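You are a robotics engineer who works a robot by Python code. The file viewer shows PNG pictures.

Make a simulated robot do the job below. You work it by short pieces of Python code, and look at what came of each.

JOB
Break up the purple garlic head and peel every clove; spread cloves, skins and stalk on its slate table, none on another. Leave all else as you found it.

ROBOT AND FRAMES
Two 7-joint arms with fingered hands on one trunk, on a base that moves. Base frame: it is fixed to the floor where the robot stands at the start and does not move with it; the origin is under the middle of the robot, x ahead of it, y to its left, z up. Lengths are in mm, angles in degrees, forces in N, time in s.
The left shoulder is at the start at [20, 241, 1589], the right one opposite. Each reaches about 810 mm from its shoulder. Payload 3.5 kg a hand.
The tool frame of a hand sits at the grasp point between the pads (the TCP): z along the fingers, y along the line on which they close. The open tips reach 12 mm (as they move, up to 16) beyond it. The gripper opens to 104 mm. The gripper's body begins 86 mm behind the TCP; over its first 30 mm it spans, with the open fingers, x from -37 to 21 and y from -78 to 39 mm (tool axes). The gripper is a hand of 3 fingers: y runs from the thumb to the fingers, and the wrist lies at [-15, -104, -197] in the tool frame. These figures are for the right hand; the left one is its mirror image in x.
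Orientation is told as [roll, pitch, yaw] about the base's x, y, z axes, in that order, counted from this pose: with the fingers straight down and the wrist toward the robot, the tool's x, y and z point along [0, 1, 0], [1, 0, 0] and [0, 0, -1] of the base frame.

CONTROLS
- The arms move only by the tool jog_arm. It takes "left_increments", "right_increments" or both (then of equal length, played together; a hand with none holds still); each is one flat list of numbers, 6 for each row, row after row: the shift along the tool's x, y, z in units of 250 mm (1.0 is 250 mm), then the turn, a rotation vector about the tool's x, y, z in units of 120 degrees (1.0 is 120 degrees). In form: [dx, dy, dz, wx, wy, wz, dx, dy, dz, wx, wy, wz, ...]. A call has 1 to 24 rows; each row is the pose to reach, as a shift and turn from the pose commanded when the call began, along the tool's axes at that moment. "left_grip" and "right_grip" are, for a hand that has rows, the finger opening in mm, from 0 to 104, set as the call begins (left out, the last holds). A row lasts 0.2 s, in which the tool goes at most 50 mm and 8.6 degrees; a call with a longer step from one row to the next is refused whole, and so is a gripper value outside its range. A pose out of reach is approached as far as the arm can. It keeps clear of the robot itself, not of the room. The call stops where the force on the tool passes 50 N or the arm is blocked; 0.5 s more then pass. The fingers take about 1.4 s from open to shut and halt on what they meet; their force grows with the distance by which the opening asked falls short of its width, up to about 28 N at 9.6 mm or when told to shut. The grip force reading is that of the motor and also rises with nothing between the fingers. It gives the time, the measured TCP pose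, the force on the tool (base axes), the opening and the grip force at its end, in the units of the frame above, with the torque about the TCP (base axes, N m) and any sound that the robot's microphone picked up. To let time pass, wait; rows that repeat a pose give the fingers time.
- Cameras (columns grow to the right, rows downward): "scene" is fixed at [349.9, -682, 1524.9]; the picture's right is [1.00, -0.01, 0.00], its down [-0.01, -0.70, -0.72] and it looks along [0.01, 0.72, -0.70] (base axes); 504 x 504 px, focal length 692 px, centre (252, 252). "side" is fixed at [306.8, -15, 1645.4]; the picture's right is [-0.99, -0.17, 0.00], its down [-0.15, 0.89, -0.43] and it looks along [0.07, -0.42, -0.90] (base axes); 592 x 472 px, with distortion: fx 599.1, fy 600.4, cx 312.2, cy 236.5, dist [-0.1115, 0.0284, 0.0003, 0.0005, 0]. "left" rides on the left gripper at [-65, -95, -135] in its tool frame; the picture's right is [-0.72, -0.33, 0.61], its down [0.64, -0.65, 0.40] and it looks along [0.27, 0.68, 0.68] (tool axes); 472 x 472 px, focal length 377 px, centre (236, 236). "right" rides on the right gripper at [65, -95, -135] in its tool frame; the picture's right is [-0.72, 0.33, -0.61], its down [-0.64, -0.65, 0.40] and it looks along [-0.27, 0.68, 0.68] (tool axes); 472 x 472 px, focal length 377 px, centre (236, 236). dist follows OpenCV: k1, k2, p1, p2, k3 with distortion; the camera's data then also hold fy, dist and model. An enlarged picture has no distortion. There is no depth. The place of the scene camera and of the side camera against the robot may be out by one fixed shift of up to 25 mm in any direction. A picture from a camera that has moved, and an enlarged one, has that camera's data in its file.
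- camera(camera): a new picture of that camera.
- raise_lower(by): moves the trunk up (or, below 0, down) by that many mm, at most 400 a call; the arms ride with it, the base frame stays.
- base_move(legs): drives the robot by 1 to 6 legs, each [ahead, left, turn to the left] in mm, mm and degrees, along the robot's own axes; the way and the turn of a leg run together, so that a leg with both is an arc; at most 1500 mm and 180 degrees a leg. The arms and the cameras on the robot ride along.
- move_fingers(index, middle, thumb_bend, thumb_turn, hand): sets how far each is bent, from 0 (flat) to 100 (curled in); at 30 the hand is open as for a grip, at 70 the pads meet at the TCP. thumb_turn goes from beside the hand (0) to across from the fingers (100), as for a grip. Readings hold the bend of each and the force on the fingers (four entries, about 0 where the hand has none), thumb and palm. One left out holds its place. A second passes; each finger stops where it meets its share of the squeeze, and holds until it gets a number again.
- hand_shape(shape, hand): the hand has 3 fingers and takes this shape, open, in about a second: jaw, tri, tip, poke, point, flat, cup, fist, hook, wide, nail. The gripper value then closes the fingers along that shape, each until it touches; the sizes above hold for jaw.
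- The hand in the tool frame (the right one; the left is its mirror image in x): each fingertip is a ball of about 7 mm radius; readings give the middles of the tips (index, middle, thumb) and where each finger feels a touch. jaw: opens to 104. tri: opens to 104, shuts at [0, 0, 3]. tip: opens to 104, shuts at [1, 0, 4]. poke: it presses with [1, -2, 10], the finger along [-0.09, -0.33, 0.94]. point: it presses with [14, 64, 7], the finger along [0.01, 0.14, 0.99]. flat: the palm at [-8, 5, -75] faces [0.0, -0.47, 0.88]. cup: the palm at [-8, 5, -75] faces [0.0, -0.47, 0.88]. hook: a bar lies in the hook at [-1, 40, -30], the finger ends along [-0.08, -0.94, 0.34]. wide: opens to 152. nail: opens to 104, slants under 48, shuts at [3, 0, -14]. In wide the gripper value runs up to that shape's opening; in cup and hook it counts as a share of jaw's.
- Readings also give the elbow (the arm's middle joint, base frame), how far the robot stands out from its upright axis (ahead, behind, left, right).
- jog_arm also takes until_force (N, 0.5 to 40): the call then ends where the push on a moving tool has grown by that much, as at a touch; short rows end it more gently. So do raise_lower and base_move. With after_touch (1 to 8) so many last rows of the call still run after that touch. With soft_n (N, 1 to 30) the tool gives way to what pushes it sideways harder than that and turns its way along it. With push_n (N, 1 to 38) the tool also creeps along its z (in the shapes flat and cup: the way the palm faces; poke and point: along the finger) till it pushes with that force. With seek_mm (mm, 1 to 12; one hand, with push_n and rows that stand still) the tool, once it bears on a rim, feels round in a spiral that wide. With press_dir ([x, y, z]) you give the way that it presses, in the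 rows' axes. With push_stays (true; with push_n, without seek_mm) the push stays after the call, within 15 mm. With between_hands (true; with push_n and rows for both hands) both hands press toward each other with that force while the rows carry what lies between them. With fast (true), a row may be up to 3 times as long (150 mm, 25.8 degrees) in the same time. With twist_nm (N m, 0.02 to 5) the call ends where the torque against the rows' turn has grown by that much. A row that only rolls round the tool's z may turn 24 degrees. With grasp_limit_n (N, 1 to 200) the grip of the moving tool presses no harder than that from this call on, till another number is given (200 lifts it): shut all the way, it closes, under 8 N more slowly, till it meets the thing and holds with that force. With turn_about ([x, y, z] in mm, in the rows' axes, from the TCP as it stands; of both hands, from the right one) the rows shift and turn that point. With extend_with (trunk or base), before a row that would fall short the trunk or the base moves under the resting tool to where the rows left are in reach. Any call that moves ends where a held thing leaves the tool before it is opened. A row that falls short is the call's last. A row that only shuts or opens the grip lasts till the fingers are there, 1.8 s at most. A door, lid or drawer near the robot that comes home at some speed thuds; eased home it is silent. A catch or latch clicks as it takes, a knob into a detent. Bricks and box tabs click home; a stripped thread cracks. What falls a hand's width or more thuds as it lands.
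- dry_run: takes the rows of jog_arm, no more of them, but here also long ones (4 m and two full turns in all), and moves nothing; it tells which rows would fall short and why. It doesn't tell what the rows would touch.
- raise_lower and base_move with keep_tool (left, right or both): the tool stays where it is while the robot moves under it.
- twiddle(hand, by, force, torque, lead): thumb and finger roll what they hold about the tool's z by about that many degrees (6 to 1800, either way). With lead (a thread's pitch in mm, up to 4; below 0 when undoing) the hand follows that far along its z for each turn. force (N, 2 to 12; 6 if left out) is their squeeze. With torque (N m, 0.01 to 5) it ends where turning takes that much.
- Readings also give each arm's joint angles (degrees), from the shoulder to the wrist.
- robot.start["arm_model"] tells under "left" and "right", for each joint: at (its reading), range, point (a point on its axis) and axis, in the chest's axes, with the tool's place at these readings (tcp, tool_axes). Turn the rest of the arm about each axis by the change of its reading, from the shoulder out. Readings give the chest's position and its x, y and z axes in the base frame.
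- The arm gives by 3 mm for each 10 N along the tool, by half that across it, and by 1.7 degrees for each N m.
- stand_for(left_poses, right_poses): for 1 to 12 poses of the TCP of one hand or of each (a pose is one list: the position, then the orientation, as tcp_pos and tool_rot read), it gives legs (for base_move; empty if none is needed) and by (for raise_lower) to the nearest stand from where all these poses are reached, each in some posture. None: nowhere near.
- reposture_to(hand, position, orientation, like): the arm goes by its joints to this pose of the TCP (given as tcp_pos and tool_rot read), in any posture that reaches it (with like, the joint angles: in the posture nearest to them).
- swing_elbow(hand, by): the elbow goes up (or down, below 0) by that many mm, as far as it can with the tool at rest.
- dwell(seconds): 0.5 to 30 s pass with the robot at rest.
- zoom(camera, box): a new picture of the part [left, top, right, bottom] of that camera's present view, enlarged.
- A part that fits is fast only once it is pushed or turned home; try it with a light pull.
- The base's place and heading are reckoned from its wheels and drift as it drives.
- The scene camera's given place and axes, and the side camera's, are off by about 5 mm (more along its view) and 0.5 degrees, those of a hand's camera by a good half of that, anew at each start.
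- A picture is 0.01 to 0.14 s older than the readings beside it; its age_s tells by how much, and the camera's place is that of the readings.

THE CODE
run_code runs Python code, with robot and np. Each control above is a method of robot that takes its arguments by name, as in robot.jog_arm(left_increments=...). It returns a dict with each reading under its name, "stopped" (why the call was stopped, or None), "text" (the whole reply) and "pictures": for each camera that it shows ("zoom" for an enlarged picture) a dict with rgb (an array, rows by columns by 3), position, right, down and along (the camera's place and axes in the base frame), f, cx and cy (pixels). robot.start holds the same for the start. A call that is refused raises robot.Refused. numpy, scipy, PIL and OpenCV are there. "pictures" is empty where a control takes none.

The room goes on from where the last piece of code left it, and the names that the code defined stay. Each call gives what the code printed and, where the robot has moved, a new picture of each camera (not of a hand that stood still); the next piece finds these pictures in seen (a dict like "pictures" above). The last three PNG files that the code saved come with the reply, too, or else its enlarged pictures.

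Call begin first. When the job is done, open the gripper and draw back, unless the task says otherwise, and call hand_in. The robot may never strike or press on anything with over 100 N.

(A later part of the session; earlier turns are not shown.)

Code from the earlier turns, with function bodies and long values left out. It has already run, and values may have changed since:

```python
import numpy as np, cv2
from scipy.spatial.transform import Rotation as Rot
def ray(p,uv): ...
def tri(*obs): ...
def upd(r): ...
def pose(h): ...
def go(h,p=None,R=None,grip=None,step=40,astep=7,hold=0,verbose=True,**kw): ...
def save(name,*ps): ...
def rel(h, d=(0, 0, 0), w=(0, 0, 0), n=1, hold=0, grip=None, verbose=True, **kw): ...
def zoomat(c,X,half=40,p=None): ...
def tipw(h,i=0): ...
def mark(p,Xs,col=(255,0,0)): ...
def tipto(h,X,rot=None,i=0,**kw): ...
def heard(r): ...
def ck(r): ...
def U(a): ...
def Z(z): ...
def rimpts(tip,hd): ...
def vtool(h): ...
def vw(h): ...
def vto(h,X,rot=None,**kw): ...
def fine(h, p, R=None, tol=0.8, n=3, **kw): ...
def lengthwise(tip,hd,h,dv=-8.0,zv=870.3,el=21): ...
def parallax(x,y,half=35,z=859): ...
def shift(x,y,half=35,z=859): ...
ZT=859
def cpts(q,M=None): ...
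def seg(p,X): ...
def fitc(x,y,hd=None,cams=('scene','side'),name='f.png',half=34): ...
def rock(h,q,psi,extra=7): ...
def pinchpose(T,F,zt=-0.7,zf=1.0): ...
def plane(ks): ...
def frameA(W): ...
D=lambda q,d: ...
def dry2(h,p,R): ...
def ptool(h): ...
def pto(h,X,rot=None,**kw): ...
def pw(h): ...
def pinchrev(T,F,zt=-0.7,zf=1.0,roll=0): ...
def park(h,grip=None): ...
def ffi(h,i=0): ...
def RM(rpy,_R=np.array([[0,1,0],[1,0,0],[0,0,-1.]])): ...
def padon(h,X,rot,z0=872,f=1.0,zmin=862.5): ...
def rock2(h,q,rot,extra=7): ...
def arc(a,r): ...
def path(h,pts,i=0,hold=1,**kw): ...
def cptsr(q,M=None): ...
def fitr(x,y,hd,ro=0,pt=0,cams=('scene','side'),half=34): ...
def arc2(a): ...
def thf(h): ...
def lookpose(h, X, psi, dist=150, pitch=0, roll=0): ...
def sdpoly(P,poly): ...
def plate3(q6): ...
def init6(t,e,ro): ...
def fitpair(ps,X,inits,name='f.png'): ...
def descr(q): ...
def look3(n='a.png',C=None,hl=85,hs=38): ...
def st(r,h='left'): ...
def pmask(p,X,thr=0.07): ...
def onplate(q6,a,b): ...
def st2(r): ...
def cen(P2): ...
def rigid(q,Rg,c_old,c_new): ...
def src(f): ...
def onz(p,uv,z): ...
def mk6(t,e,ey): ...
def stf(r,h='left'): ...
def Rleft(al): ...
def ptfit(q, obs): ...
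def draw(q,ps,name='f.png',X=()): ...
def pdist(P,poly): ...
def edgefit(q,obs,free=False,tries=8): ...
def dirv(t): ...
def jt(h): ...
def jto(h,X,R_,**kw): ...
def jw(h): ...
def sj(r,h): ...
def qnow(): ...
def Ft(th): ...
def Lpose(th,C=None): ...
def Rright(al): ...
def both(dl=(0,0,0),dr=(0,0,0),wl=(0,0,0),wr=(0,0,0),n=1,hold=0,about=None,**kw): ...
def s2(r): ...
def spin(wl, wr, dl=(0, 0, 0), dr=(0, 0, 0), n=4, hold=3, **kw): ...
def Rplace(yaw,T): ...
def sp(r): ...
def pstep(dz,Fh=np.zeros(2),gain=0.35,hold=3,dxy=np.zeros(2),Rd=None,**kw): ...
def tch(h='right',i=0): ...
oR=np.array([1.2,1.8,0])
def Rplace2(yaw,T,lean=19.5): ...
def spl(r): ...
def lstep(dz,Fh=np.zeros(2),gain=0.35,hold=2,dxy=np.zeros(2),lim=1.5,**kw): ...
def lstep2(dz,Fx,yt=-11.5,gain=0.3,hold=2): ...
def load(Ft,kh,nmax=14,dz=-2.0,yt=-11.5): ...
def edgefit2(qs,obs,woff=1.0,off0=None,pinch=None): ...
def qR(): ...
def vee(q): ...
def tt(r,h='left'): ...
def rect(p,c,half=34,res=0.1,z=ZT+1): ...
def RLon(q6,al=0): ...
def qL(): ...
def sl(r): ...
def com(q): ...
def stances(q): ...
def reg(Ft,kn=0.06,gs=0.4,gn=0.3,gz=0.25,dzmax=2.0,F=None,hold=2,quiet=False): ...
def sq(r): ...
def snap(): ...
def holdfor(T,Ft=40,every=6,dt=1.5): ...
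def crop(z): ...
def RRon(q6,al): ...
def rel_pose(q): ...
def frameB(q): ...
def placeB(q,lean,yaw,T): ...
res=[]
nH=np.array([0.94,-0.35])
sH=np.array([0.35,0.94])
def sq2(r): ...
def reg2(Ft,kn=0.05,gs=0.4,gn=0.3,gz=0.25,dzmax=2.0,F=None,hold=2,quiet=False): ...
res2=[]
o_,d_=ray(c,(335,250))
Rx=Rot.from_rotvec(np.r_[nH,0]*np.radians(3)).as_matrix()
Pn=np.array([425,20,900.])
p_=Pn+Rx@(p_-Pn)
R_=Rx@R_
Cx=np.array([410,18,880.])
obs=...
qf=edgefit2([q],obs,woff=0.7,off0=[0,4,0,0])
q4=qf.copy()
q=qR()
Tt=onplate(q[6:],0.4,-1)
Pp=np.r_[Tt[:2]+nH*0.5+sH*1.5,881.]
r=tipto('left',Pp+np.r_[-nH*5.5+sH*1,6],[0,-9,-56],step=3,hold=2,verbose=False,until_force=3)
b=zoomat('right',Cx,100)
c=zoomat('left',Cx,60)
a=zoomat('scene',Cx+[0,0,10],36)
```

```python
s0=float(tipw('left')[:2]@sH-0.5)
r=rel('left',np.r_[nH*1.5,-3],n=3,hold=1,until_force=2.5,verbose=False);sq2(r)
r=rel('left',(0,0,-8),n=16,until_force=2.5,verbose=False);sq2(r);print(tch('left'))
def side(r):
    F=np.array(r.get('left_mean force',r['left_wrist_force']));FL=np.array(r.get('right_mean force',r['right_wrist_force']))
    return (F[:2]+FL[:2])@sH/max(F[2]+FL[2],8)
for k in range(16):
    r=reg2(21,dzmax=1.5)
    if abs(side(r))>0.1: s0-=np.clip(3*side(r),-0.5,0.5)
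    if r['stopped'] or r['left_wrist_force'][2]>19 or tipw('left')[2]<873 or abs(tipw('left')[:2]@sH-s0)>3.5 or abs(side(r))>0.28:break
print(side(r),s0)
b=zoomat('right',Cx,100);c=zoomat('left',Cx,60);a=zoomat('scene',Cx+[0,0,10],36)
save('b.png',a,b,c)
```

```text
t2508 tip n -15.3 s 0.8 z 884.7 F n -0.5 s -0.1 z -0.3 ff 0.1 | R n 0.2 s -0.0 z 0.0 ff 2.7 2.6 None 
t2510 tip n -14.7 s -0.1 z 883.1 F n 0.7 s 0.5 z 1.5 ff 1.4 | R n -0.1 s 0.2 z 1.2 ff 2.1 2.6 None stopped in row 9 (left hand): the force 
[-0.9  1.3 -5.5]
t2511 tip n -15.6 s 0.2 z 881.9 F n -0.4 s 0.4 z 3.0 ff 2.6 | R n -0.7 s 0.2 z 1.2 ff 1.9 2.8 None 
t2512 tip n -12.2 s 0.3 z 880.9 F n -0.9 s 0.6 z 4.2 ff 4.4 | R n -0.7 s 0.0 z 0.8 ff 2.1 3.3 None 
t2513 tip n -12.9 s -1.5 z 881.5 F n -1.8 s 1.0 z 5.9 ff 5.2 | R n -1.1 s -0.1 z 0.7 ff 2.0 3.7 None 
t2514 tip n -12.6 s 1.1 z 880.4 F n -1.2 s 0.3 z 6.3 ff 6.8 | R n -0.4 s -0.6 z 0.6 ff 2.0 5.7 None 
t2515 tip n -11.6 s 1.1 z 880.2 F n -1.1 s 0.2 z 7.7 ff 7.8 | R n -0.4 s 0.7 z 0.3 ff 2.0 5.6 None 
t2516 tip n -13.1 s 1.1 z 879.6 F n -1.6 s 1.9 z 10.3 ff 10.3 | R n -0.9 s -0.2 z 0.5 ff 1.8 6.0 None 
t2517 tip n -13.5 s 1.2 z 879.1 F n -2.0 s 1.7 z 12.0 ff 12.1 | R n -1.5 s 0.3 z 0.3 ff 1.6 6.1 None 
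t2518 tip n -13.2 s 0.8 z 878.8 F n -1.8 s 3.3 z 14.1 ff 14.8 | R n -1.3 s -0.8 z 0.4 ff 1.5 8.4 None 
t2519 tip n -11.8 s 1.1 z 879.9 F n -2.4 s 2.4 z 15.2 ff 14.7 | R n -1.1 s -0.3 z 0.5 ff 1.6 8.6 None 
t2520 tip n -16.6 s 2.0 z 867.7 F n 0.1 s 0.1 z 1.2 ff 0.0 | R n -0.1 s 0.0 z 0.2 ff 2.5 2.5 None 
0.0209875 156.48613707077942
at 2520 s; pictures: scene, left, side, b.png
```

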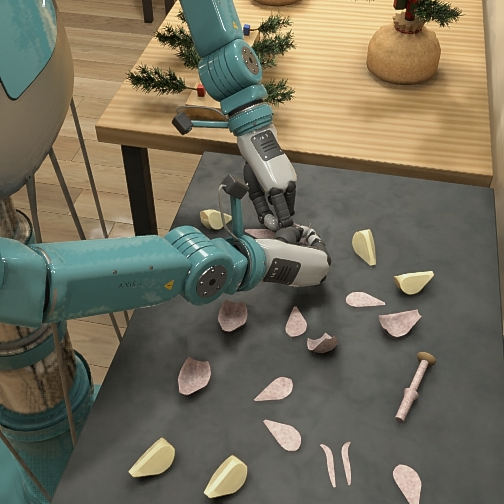

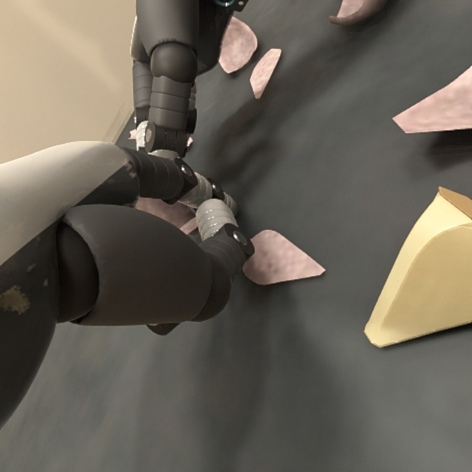

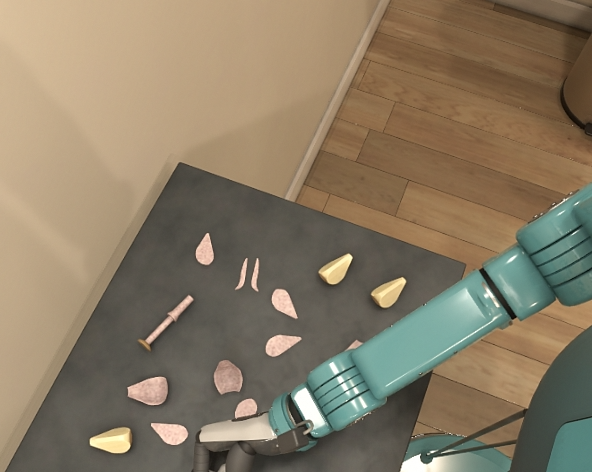

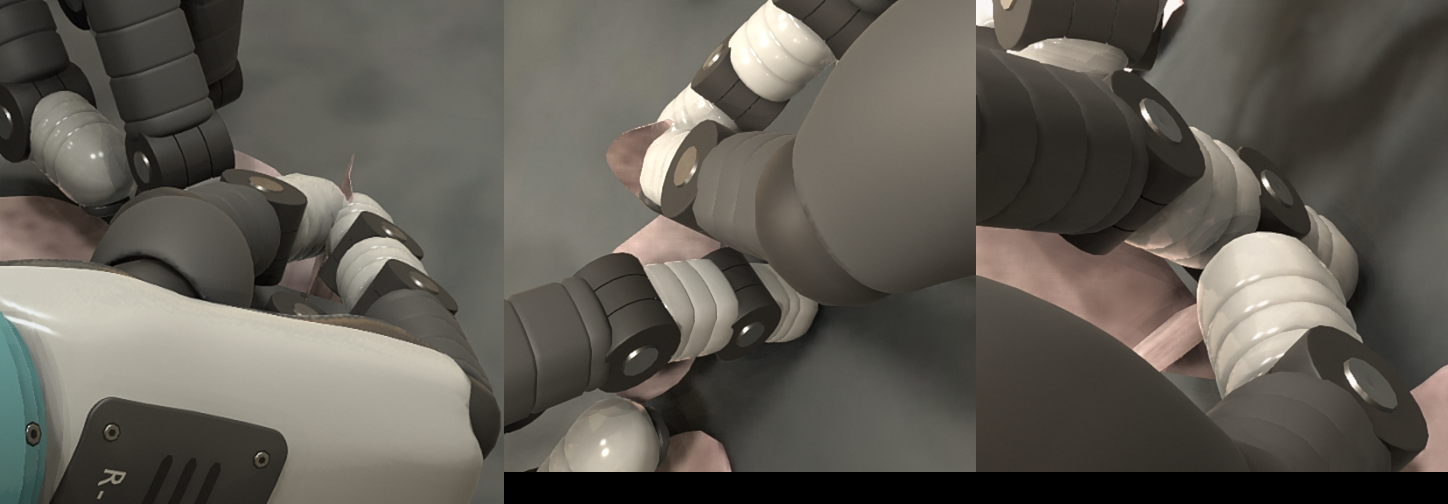

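```python
r=rel('left',np.r_[-nH*3-sH*2,6],n=3,hold=1,verbose=False,until_force=3);sq2(r)
r=rel('left',np.r_[-nH*30-sH*2,14],n=8,hold=1,verbose=False,until_force=3);sq2(r)
r=rel('left',np.r_[-nH*5+sH*5,35],n=5,hold=1,verbose=False,until_force=3);sq2(r)
r=tipto('left',[362,75,950],[0,-15,-30],step=15,hold=2,verbose=False,until_force=5)
st(r,'right');tt(r,'right')
Cx=np.array([412,28,888.])
b=zoomat('right',Cx,100);c=zoomat('left',Cx,55);a=zoomat('scene',Cx+[0,0,5],36)
save('b.png',a,b,c);pR,RR=pose('right')
```

```text
t2521 tip n -19.3 s -2.4 z 872.3 F n 0.5 s -0.6 z 0.2 ff 0.0 | R n -0.1 s -0.3 z 0.4 ff 2.4 2.3 None 
t2523 tip n -49.3 s -4.8 z 886.1 F n -1.0 s 0.2 z 0.2 ff 0.0 | R n 0.3 s -0.4 z 0.6 ff 2.3 2.6 None 
t2525 tip n -54.7 s 1.7 z 920.6 F n -0.4 s -0.0 z 0.6 ff 0.0 | R n 0.1 s 0.0 z 0.8 ff 2.4 2.5 None 
[425.8  16.6 899.8] F [-0.2, -0.2, 0.3] ff 2.4 2.5 open 0.0 None 
   tips [[2.1, 3.3, 4.3], [-9.2, -3.6, -52.3], [0.9, -6.2, 3.2]] touch [[1.9, -0.5, 3.5], None, [0.7, -0.1, 4.4]] gripF 2.8
at 2528 s; pictures: scene, left, side, b.png
```

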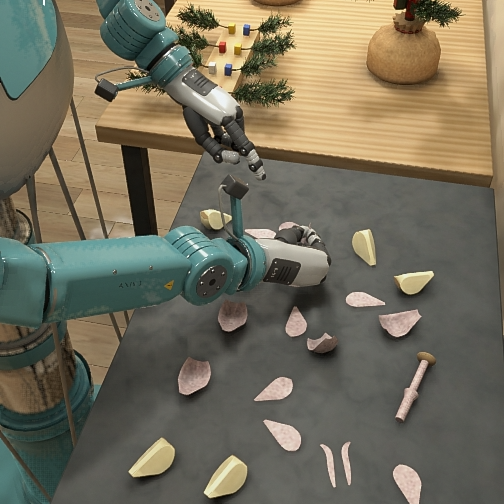

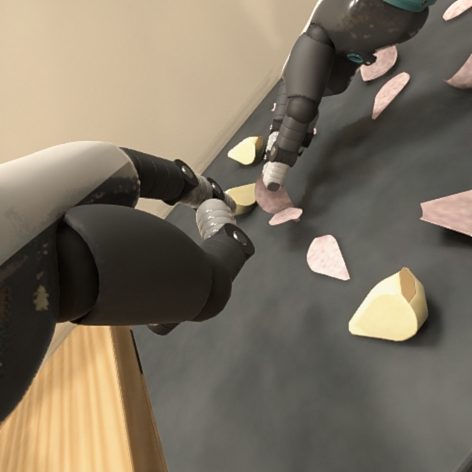

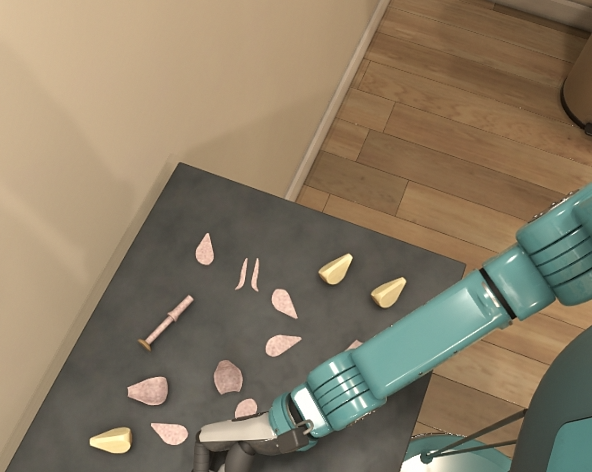

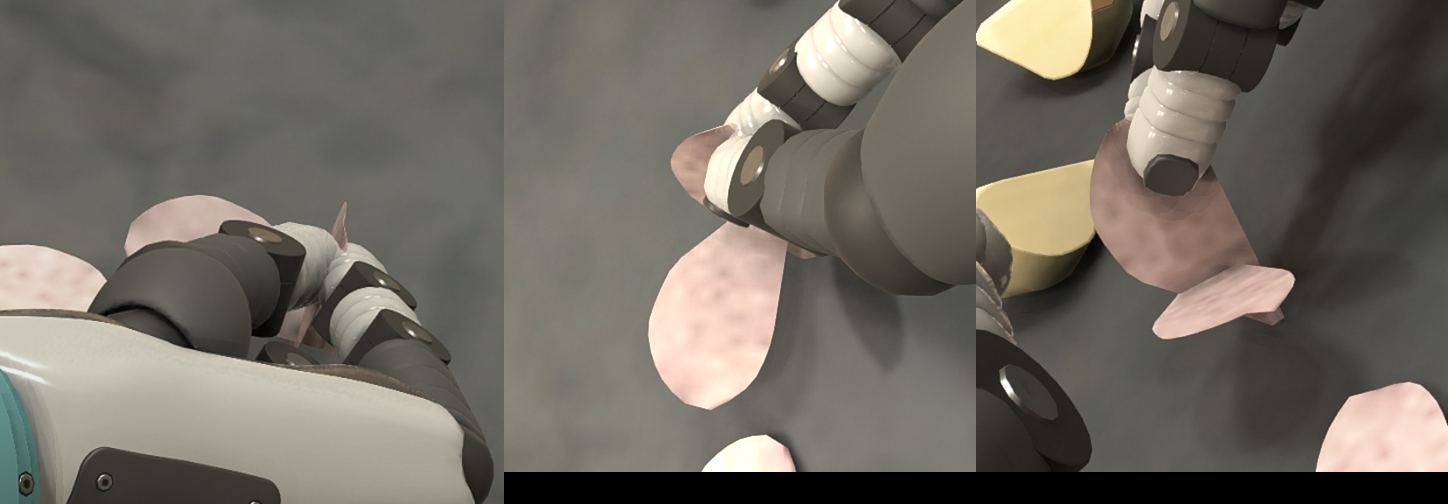

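```python
obs=[(1,c,[(237,170),(260,220),(282,264),(307,315),(299,325),(272,316),(203,293),(175,289),(150,272),(128,245),(115,205),(118,160),(132,132),(150,120)]),
(0,c,[(250,265),(282,265),(310,268),(319,277),(303,305),(295,311),(265,316),(225,333),(185,339),(177,327),(195,300)]),
(0,b,[(222,223),(180,255),(155,290),(145,330),(152,365),(168,392),(185,405),(207,409),(235,393),(260,365),(274,320),(282,240)]),
(1,b,[(228,124),(205,129),(180,142),(167,160),(175,185),(190,200),(300,258),(312,254)]),
(0,a,[(125,245),(132,220),(155,203),(200,195),(235,202),(262,216)]),(1,a,[(345,202),(334,222),(346,245),(298,343),(315,312)])]
q=qR()
qf=edgefit2([q,rigid(q,Rot.from_rotvec(np.r_[nH,0]*0.35).as_matrix(),pw('right'),pw('right')+[1,3,0])],obs,woff=0.7,off0=[-0.7,4.5,0.6,0]);descr(qf);print('pinch in B',plate3(qf[6:])[1].T@(pw('right')-oR-qf[6:9]),frameB(qf).T.round(2).tolist())
draw(qf,[c,b,a],'a.png')
pR,RR=pose('right');q4=qf.copy()
p_,R_=placeB(qR(),21,-18,[410,12,863.5])
print(p_,Rot.from_matrix(R_@RM([0,0,0]).T).as_euler('xyz',degrees=True))
```

```text
rms 0.78 [-0.1  4.6 -0.3  0.4]
P tip [431.4  22.  872.1] ex [-0.85, 0.42, 0.31] ey [-0.52, -0.75, -0.4] n [0.06, -0.5, 0.86] zmin 871.8 zmax 890.4 cross at 13.5 [419.9  27.7 876.2] seam in plate [0.2, -0.98, -0.0]
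Q tip [414.9  29.2 862.3] ex [0.31, -0.21, 0.93] ey [-0.24, -0.96, -0.13] n [0.92, -0.18, -0.35] zmin 862.3 zmax 909.1 cross at 14.2 [419.3  26.2 875.4] seam in plate [0.36, -0.93, -0.0]
seam dir [0.34, 0.82, 0.46] angle 81.19890977807663
pinch in B [40.8  6.5 -1.6] [[0.21, -0.54, 0.82], [-0.34, -0.82, -0.46], [0.92, -0.18, -0.35]]
[426.1  12.9 903.3] [ 38.9  15.5 -25.1]
at 2528 s; pictures: a.png
```

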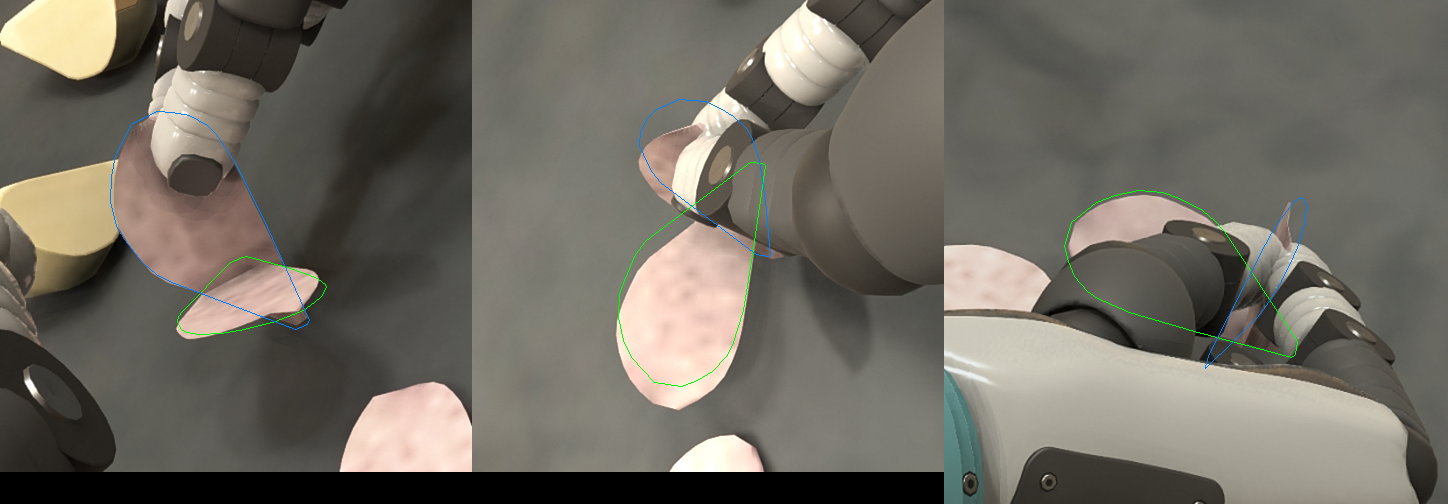

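```python
r=rel('right',(0,0,4),n=2,verbose=False)
r=go('right',p_,R_,step=3,astep=4,hold=2,verbose=False,until_force=3);st(r,'right')
r=rel('right',(0,0,-9),n=18,until_force=1.8,verbose=False);st(r,'right')
r=rel('right',n=1,hold=3,grip=0,grasp_limit_n=5,verbose=False);st(r,'right')
r=tipto('left',[362,62,935],[0,-22,-25],step=15,hold=2,verbose=False,until_force=5)
q=qR();Cx=np.array([410,16,880.])
a=zoomat('scene',Cx,36);b=zoomat('right',Cx,100);c=zoomat('left',Cx,55)
draw(q,[a,b,c],'a.png',X=[pw('right')-oR]);save('b.png',a,b,c);descr(q)
```

```text
[423.8  18.8 900.4] F [0.3, 0.2, 1.2] ff 2.2 2.3 open 0.0 None 
[424.1  17.5 895.9] F [0.1, -1.0, 0.5] ff 2.3 2.3 open 0.0 None stopped in row 11 (right hand): the force on the tool change
[423.6  18.9 896.5] F [-0.4, -0.3, -1.3] ff 5.4 5.4 open 0.0 None 
P tip [426.2  11.  867.8] ex [-0.85, 0.49, 0.21] ey [-0.49, -0.87, 0.05] n [0.2, -0.06, 0.98] zmin 867.8 zmax 878.3 cross at 13.5 [414.7  17.6 870.6] seam in plate [-0.2, 0.98, 0.0]
Q tip [408.1  12.4 858.3] ex [0.43, 0.24, 0.87] ey [-0.16, -0.93, 0.34] n [0.89, -0.29, -0.36] zmin 858.2 zmax 902.9 cross at 14.2 [414.2  15.8 870.6] seam in plate [-0.36, 0.93, 0.0]
seam dir [-0.31, -0.95, 0.0] angle 81.19890977807663
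at 2536 s; pictures: scene, right, left, side, a.png, b.png
```

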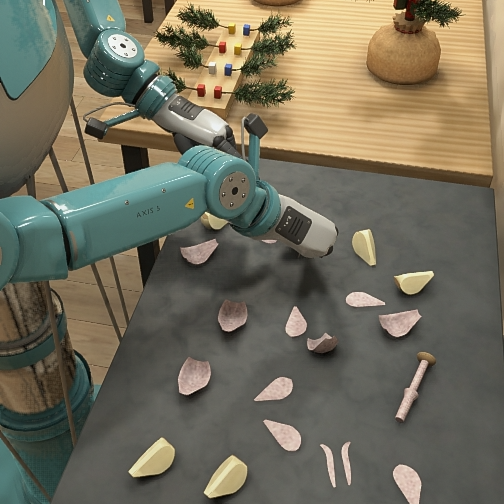

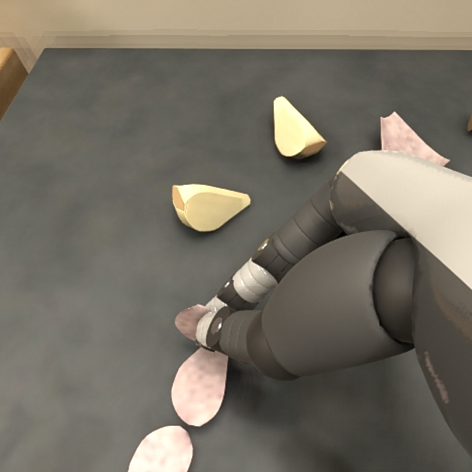

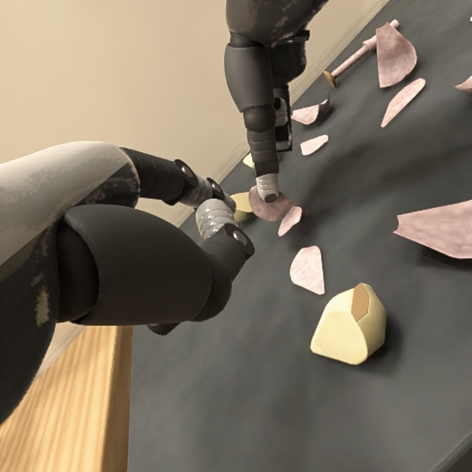

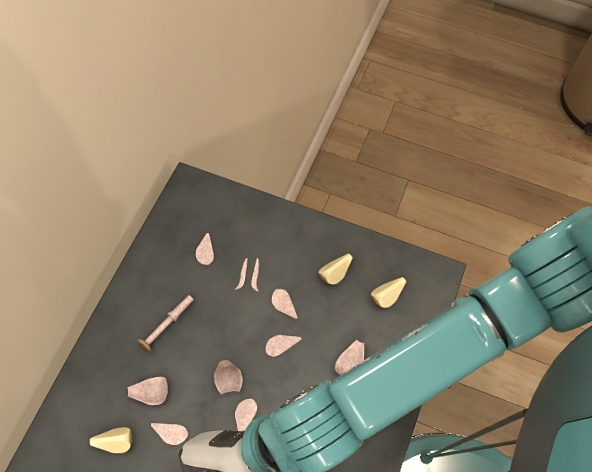

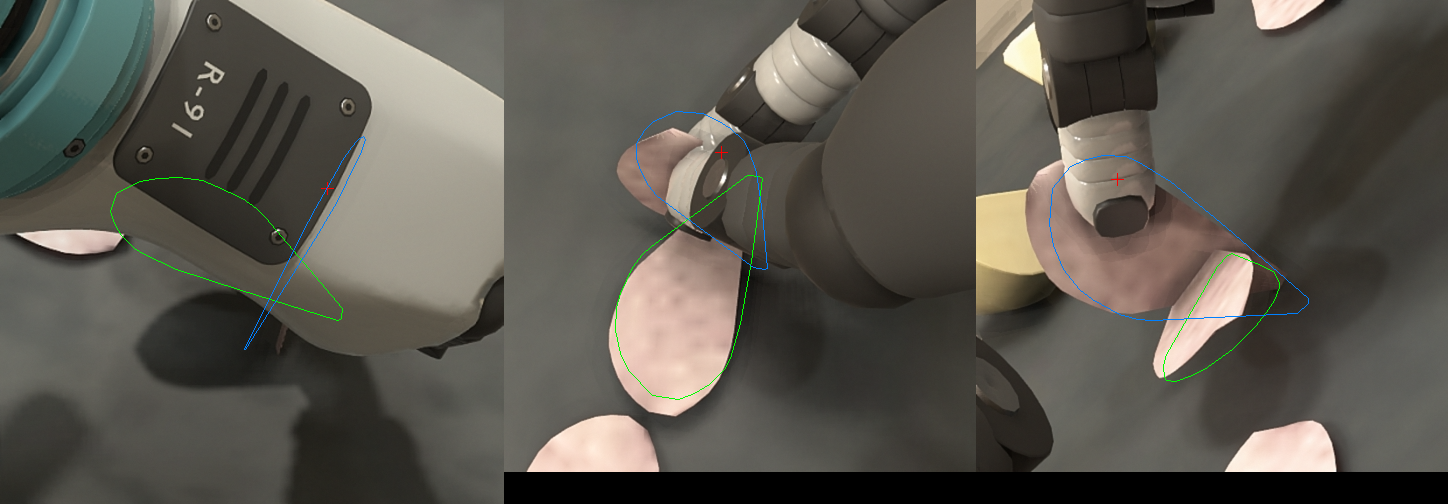

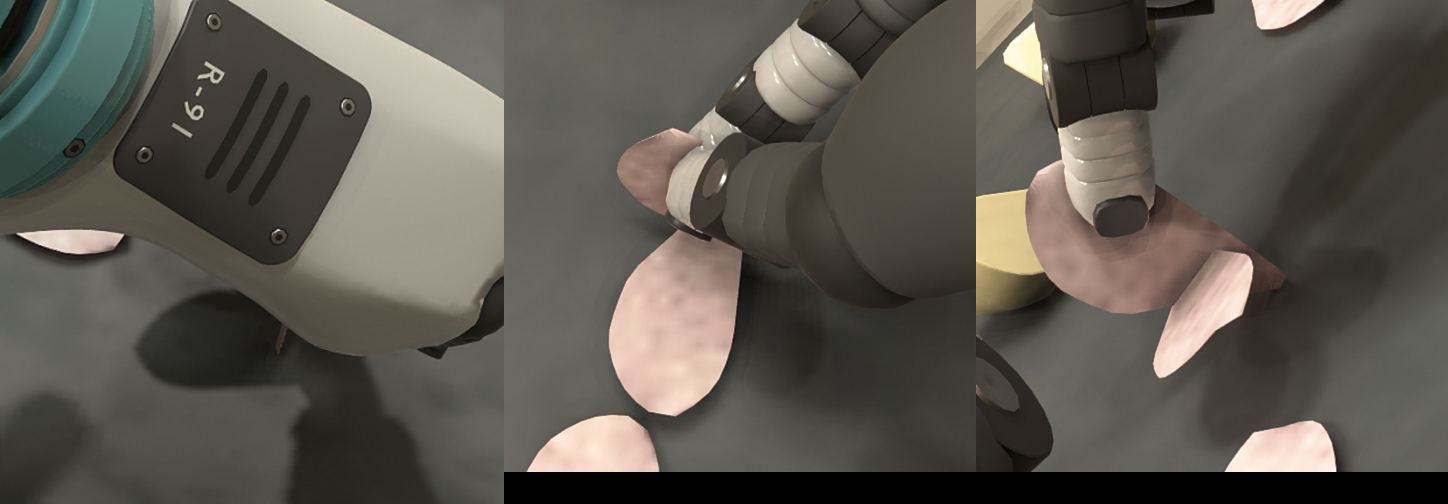

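```python
print(tri((a,(279,353)),(c,(307,284))))
for p,uv in((a,(279,353)),(c,(307,284))):
    o_,d_=ray(p,uv);print(o_+d_*(ZT+0.3-o_[2])/d_[2])
obs=[(1,c,[(180,185),(230,221),(275,252),(309,277),(303,288),(274,292),(190,310),(150,313),(115,303),(80,278),(57,245),(50,205),(58,175),(82,162)]),
(0,c,[(240,251),(268,252),(277,262),(267,315),(235,338),(205,365),(184,378),(177,365),(185,335),(205,300)]),
(0,b,[(178,231),(140,262),(115,295),(105,335),(112,370),(128,397),(147,412),(172,416),(200,395),(222,365),(232,325),(238,255)]),
(1,b,[(168,128),(145,138),(122,152),(113,170),(122,188),(140,206),(160,214),(185,137)]),(1,a,[(277,351),(281,352),(284,325),(290,328)])]
qf=edgefit2([q,rigid(q,np.eye(3),np.zeros(3),np.array([4,0,1.]))],obs,woff=0.7,off0=[-0.7,4.5,0.6,0]);descr(qf);print('pinch in B',plate3(qf[6:])[1].T@(pw('right')-oR-qf[6:9]),frameB(qf).T.round(2).tolist())
draw(qf,[c,b,a],'a.png')
pR,RR=pose('right');q4=qf.copy()
```

```text
(array([414.9,  10.4, 860.2]), array([0.9, 0.9]))
[414.5  10.3 859.3]
[418.    9.9 859.3]
rms 0.71 [-1.4  7.5  1.5  1.5]
P tip [430.4  11.1 871.6] ex [-0.87, 0.47, 0.15] ey [-0.46, -0.88, 0.1] n [0.18, 0.02, 0.98] zmin 871.4 zmax 879.5 cross at 13.5 [418.7  17.5 873.6] seam in plate [-0.2, 0.98, -0.0]
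Q tip [412.5  11.2 861.5] ex [0.4, 0.32, 0.86] ey [-0.14, -0.9, 0.4] n [0.91, -0.28, -0.32] zmin 861.3 zmax 905.9 cross at 14.2 [418.2  15.8 873.7] seam in plate [-0.36, 0.93, -0.0]
seam dir [-0.28, -0.96, 0.07] angle 81.19890977807664
pinch in B [35.8  7.3 -3.7] [[0.32, -0.03, 0.95], [-0.28, -0.96, 0.07], [0.91, -0.28, -0.32]]
at 2536 s; pictures: a.png
```

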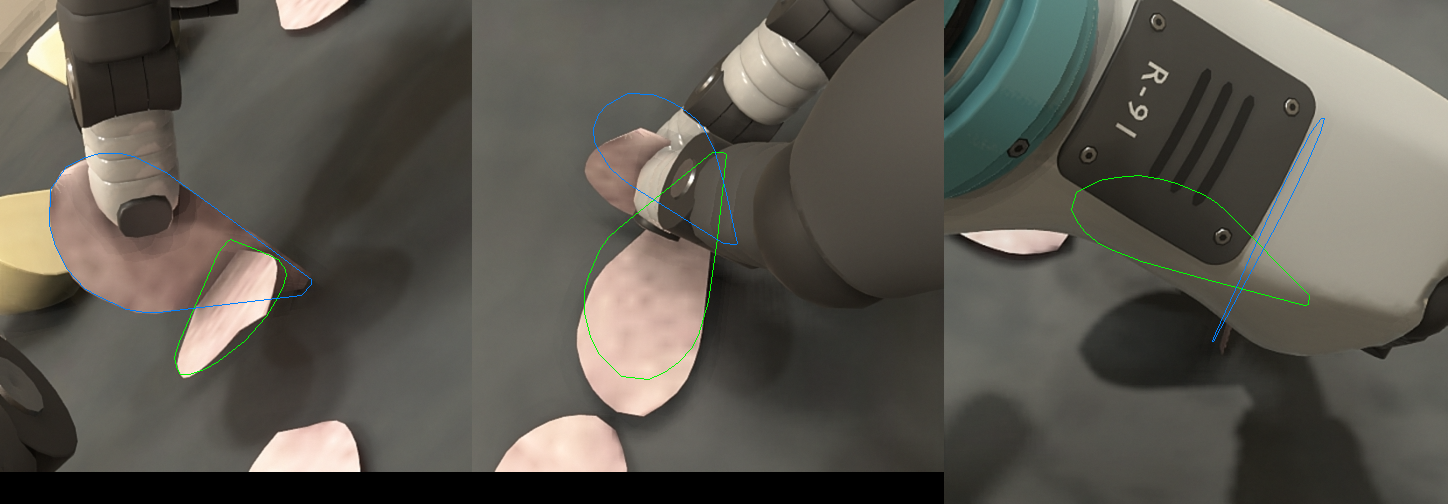

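```python
r=upd(robot.dwell(seconds=1.5));print(r['right_mean force'],pw('right'))
for k in range(4):
    r=rel('right',(-0.15,-0.2,-0.8),n=1,hold=3,verbose=False)
    print(r['right_mean force'])
    if r['right_mean force'][2]>2.6:break
z0=zoomat('left',Cx,55)
for k in range(7):
    r=upd(robot.dwell(seconds=2 if k<3 else 10));print(r['t'],r['right_mean force'],pw('right').round(1),r['right_finger forces'][0])
z1=zoomat('left',Cx,55)
save('b.png',z0,z1)
```

```text
[0.12, 0.16, -0.07] [423.6  18.9 896.5]
[0.63, 0.03, 1.0]
[0.2, 0.58, 2.08]
[1.32, 0.72, 3.34]
2542.0 [0.96, 0.43, 3.49] [424.1  18.5 896. ] 6.0
2544.0 [0.89, 0.66, 3.72] [423.5  17.7 895.8] 6.0
2546.0 [1.06, 0.73, 3.67] [423.5  17.7 895.8] 6.0
2556.0 [0.85, 0.51, 3.4] [423.   18.3 895.9] 6.2
2566.0 [0.89, 0.5, 3.46] [423.1  18.4 896. ] 6.0
2576.0 [0.88, 0.63, 3.57] [423.1  18.4 896. ] 6.1
2586.0 [0.87, 0.51, 3.65] [423.1  18.4 896. ] 6.1
at 2586 s; pictures: scene, side, b.png
```

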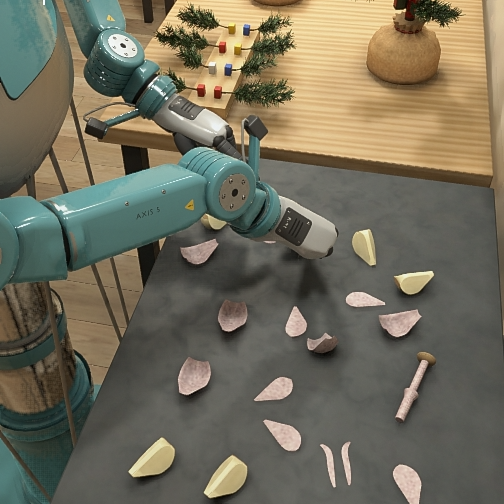

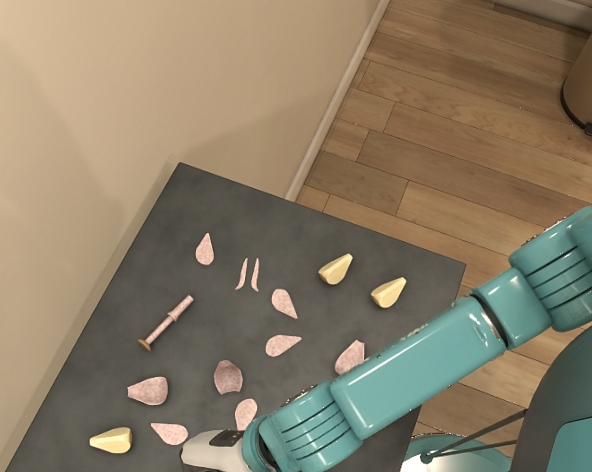

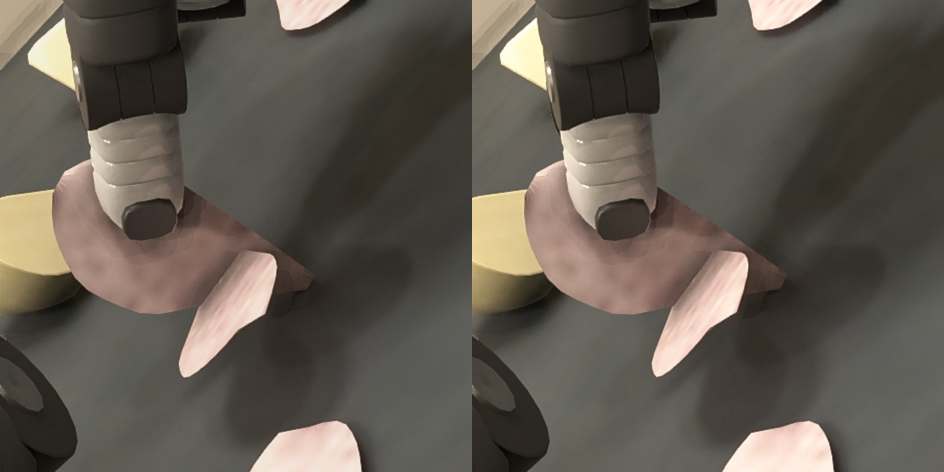

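```python
r=rel('right',(0,0,3),n=2,hold=1,verbose=False)
r=rel('right',n=1,hold=3,grip=0,grasp_limit_n=3,verbose=False);st(r,'right')
r=go('left',[360,150,1000],[-10,-5,-20],step=20,hold=1,verbose=False,grasp_limit_n=200)
r=upd(robot.hand_shape(shape='tip',hand='left'))
r=rel('left',n=1,hold=6,grip=14,verbose=False)
pR,RR=pose('right');q4=rigid(qf,np.eye(3),np.zeros(3),np.array([-1.5,0,-1.]))
p_,R_=placeB(qR(),0,-8,[420,0,885.])
Rx=Rot.from_euler('z',-8,degrees=True).as_matrix();Rx=Rot.from_rotvec(Rx[:,0]*np.radians(20)).as_matrix();Pn=np.array([422,5,920.]);p_=Pn+Rx@(p_-Pn);R_=Rx@R_
print(p_,Rot.from_matrix(R_@RM([0,0,0]).T).as_euler('xyz',degrees=True));dry2('right',p_,R_)
r=rel('right',(0,0,15),n=3,verbose=False)
r=go('right',p_,R_,step=4,astep=4,hold=2,verbose=False);st(r,'right')
q=qR();Fb=frameB(q);al=np.radians(68)
z=-(Fb[:,0]*np.cos(al)-Fb[:,1]*np.sin(al));y=plate3(q[6:])[1][:,2];RLb=np.stack([np.cross(y,z),y,z],1)
PB=onplate(q[6:],33,-9);print(PB,Rot.from_matrix(RLb@RM([0,0,0]).T).as_euler('xyz',degrees=True));dry2('left',PB-z*35,RLb)
r=pto('left',PB-z*38,RLb,step=15,astep=6,hold=2,until_force=4,verbose=False);st(r)
Cx=onplate(q[6:],26,0)
a=zoomat('scene',Cx+[0,0,5],40);b=zoomat('right',Cx,100);c=zoomat('left',Cx,75)
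draw(q,[a,b,c],'a.png',X=[PB]);save('b.png',a,b,c)
```

```text
[423.8  16.5 897.3] F [0.1, 0.1, -0.5] ff 3.8 3.8 open 0.0 None 
[420.1  -0.1 923.8] [ 65.    0.6 -15.8]
right [420.  -0. 924.]  every row is in reach
[421.2   4.5 923.6] F [-0.4, 0.4, 0.1] ff 3.7 3.7 open 0.0 None 
[424.7  20.7 918.3] [-48.2   0.3  -8.1]
left [428.  47. 942.]  every row is in reach
[428.3  49.2 941.9] F [0.0, -0.9, 0.2] ff 0.1 0.0 open 13.2 None
at 2602 s; pictures: scene, right, left, side, a.png, b.png
```

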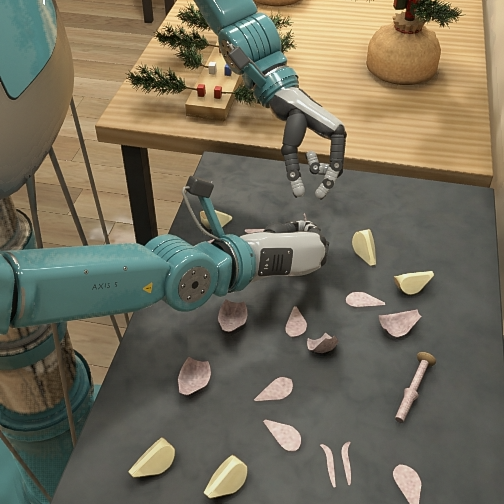

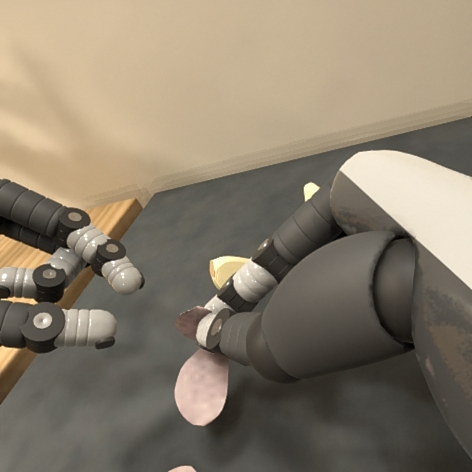

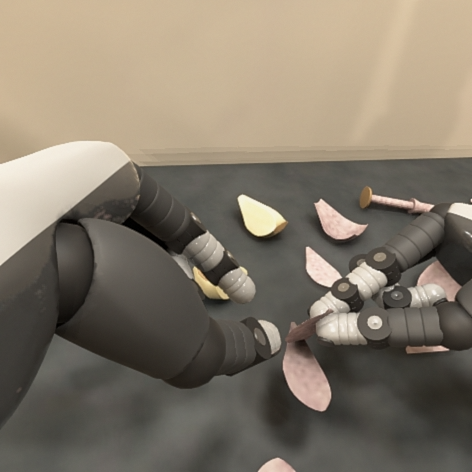

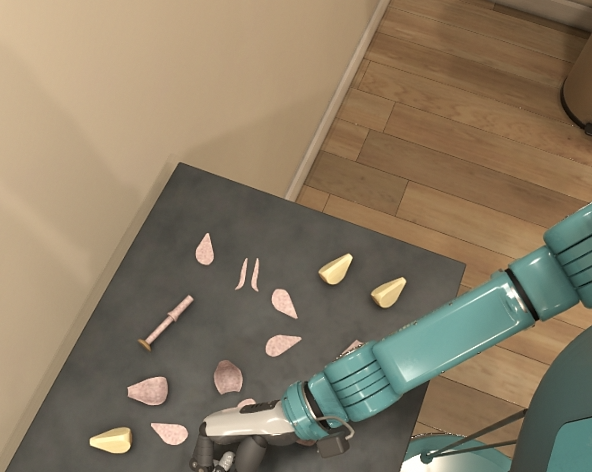

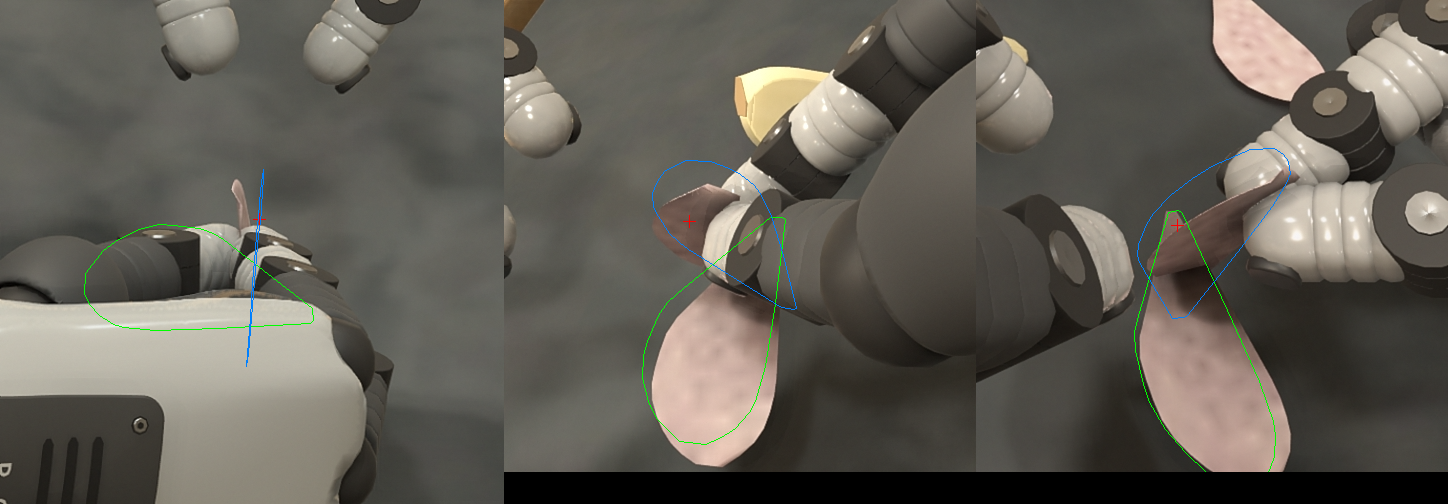

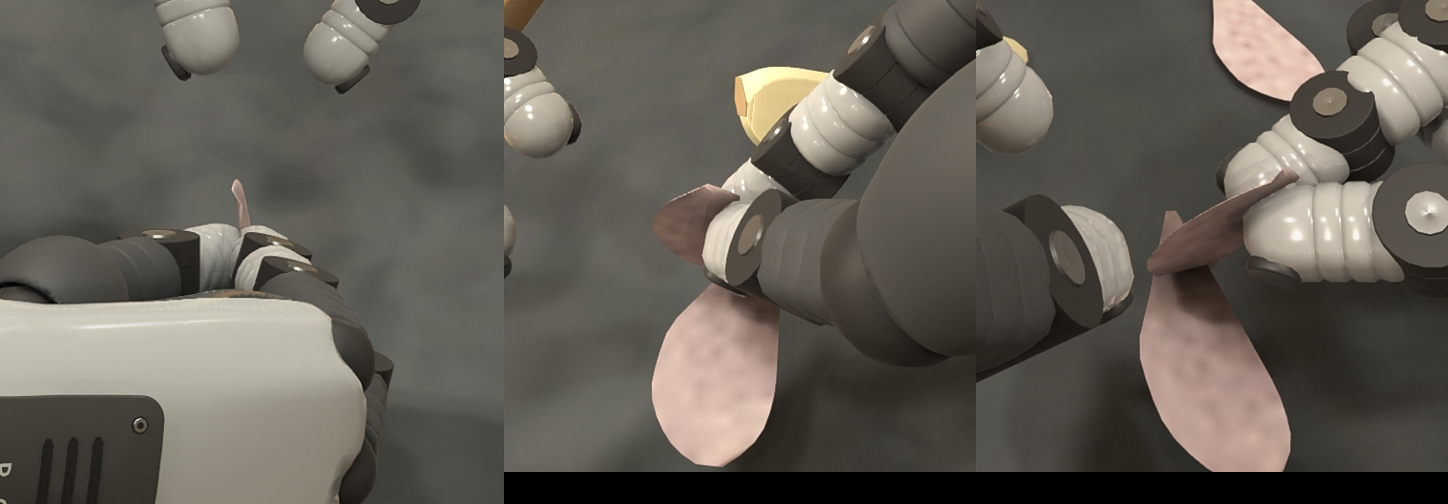

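```python
PB2=PB+np.array([-2.8,1.0,0.3])
r=pto('left',PB2-z*12,RLb,step=5,hold=1,until_force=3,verbose=False);st(r)
r=pto('left',PB2,RLb,step=2.5,hold=2,until_force=3,verbose=False);st(r)
a0=zoomat('scene',Cx+[0,0,10],30)
r=rel('left',n=1,hold=8,grip=0,grasp_limit_n=3,verbose=False);st(r);st(r,'right');tt(r)
a=zoomat('scene',Cx+[0,0,10],30);b=zoomat('right',Cx,100);c=zoomat('left',Cx,100)
save('b.png',a0,a,b,c)
```

```text
[423.2  30.5 927.4] F [0.6, -0.4, 0.1] ff 0.1 0.1 open 13.2 None 
[421.7  20.8 919.5] F [-0.6, 0.3, -0.3] ff 0.1 0.1 open 13.2 None 
[422.7  21.4 919.9] F [0.9, -0.5, 0.3] ff 3.5 3.2 open 0.0 None 
[420.7   4.5 922.4] F [-0.3, 0.0, -0.3] ff 3.2 3.6 open 0.0 None 
   tips [[-0.7, 6.8, 4.2], [9.3, -3.9, -52.3], [0.0, -5.6, 2.3]] touch [[-0.7, 1.9, 5.1], None, [0.1, 0.5, 2.9]] gripF 3.0
at 2608 s; pictures: scene, left, side, b.png
```

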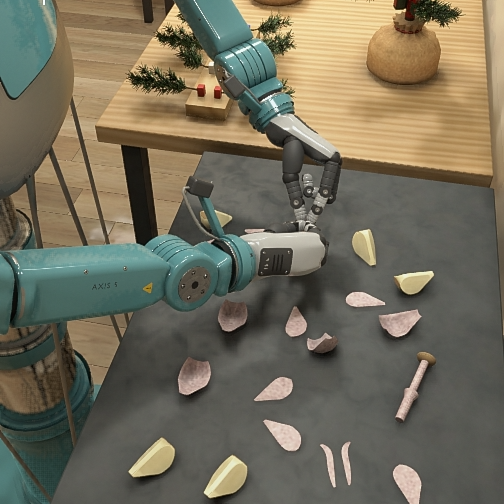

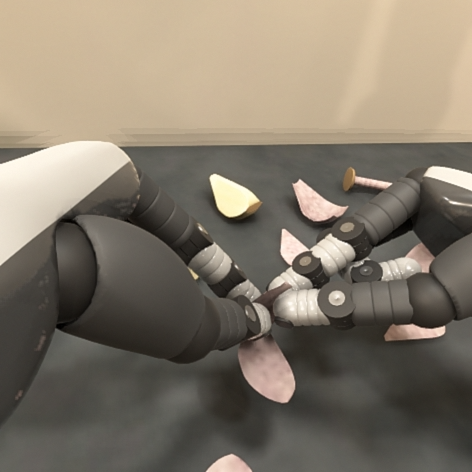

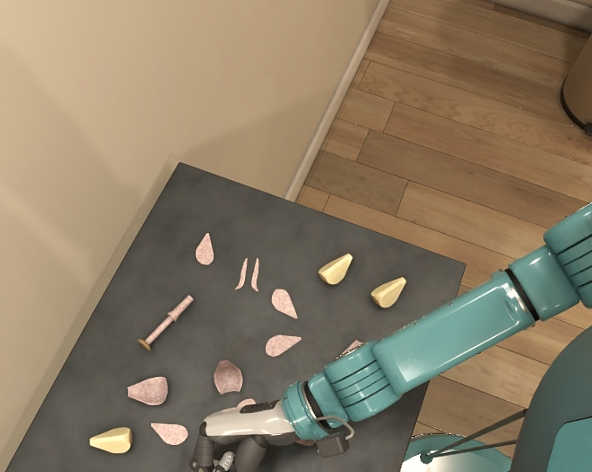

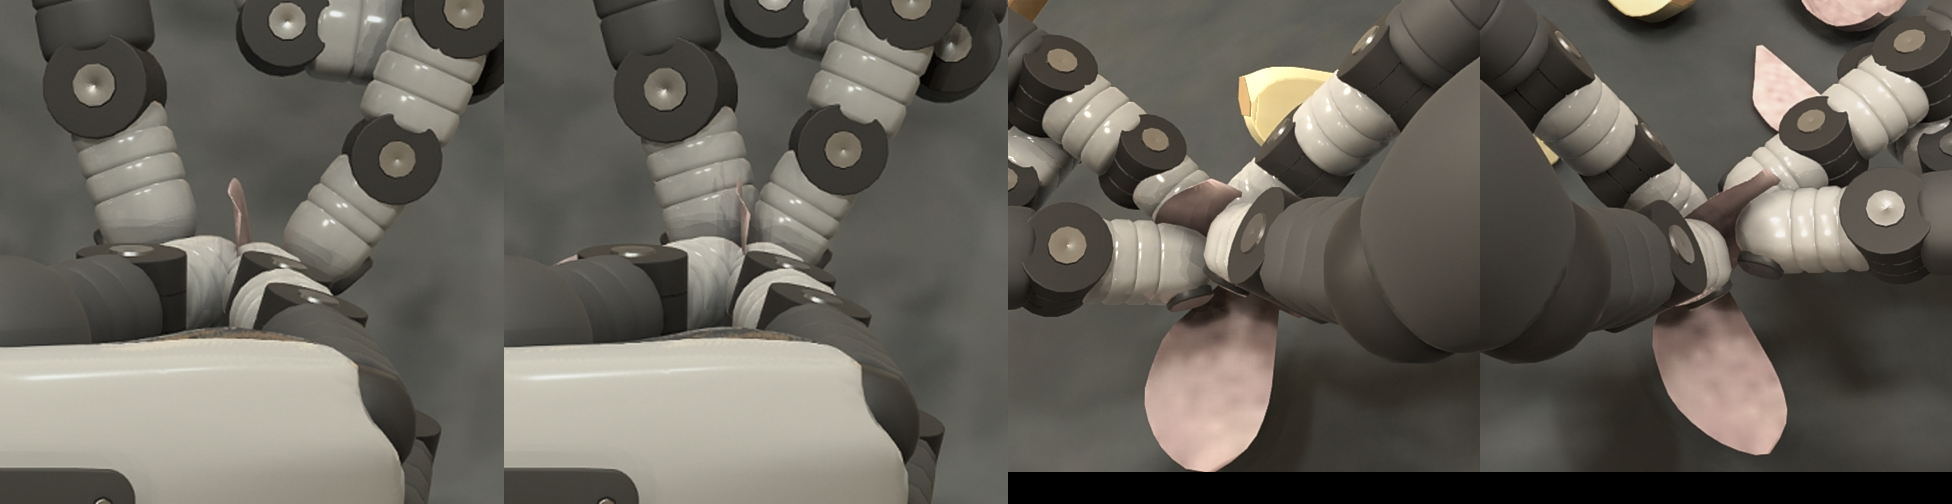

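```python
r=rel('right',n=1,hold=5,grip=7,verbose=False);st(r);st(r,'right');tt(r)
p_,R_=pose('right')
r=rel('right',-R_[:,2]*30,n=6,hold=1,verbose=False);st(r);tt(r)
r=rel('right',(-10,-45,35),n=4,hold=1,verbose=False,grasp_limit_n=200)
r=go('right',[380,-150,985],[20,0,0],step=20,astep=7,verbose=False)
r=go('right',[335,-135,975],[5,-22,22],step=20,astep=7,hold=2,verbose=False);st(r)
a=zoomat('scene',Cx+[-8,0,0],40);b=zoomat('right',Cx+[-8,0,0],60);c=zoomat('left',Cx,100)
draw(q,[a,b,c],'a.png');save('b.png',a,b,c)
```

```text
[422.7  21.4 919.9] F [-1.0, -0.9, -1.2] ff 3.4 3.3 open 0.0 None 
[422.1   3.2 922.2] F [0.3, -0.1, -0.3] ff 0.0 0.0 open 5.9 None 
   tips [[-0.7, 6.8, 4.2], [9.3, -3.9, -52.3], [0.0, -5.6, 2.3]] touch [[-1.0, 0.9, 3.7], None, [-0.7, 0.9, 2.8]] gripF 3.0
[422.7  21.5 919.9] F [0.6, 1.2, 0.6] ff 3.2 3.3 open 0.0 None 
   tips [[-0.7, 6.8, 4.2], [9.3, -3.9, -52.3], [0.0, -5.6, 2.3]] touch [[-0.8, 0.2, 5.0], None, [-0.6, 0.5, 3.7]] gripF 3.5
[422.9  21.5 919.9] F [0.3, 0.5, 0.4] ff 3.3 3.3 open 0.0 None
at 2616 s; pictures: scene, right, side, a.png, b.png
```

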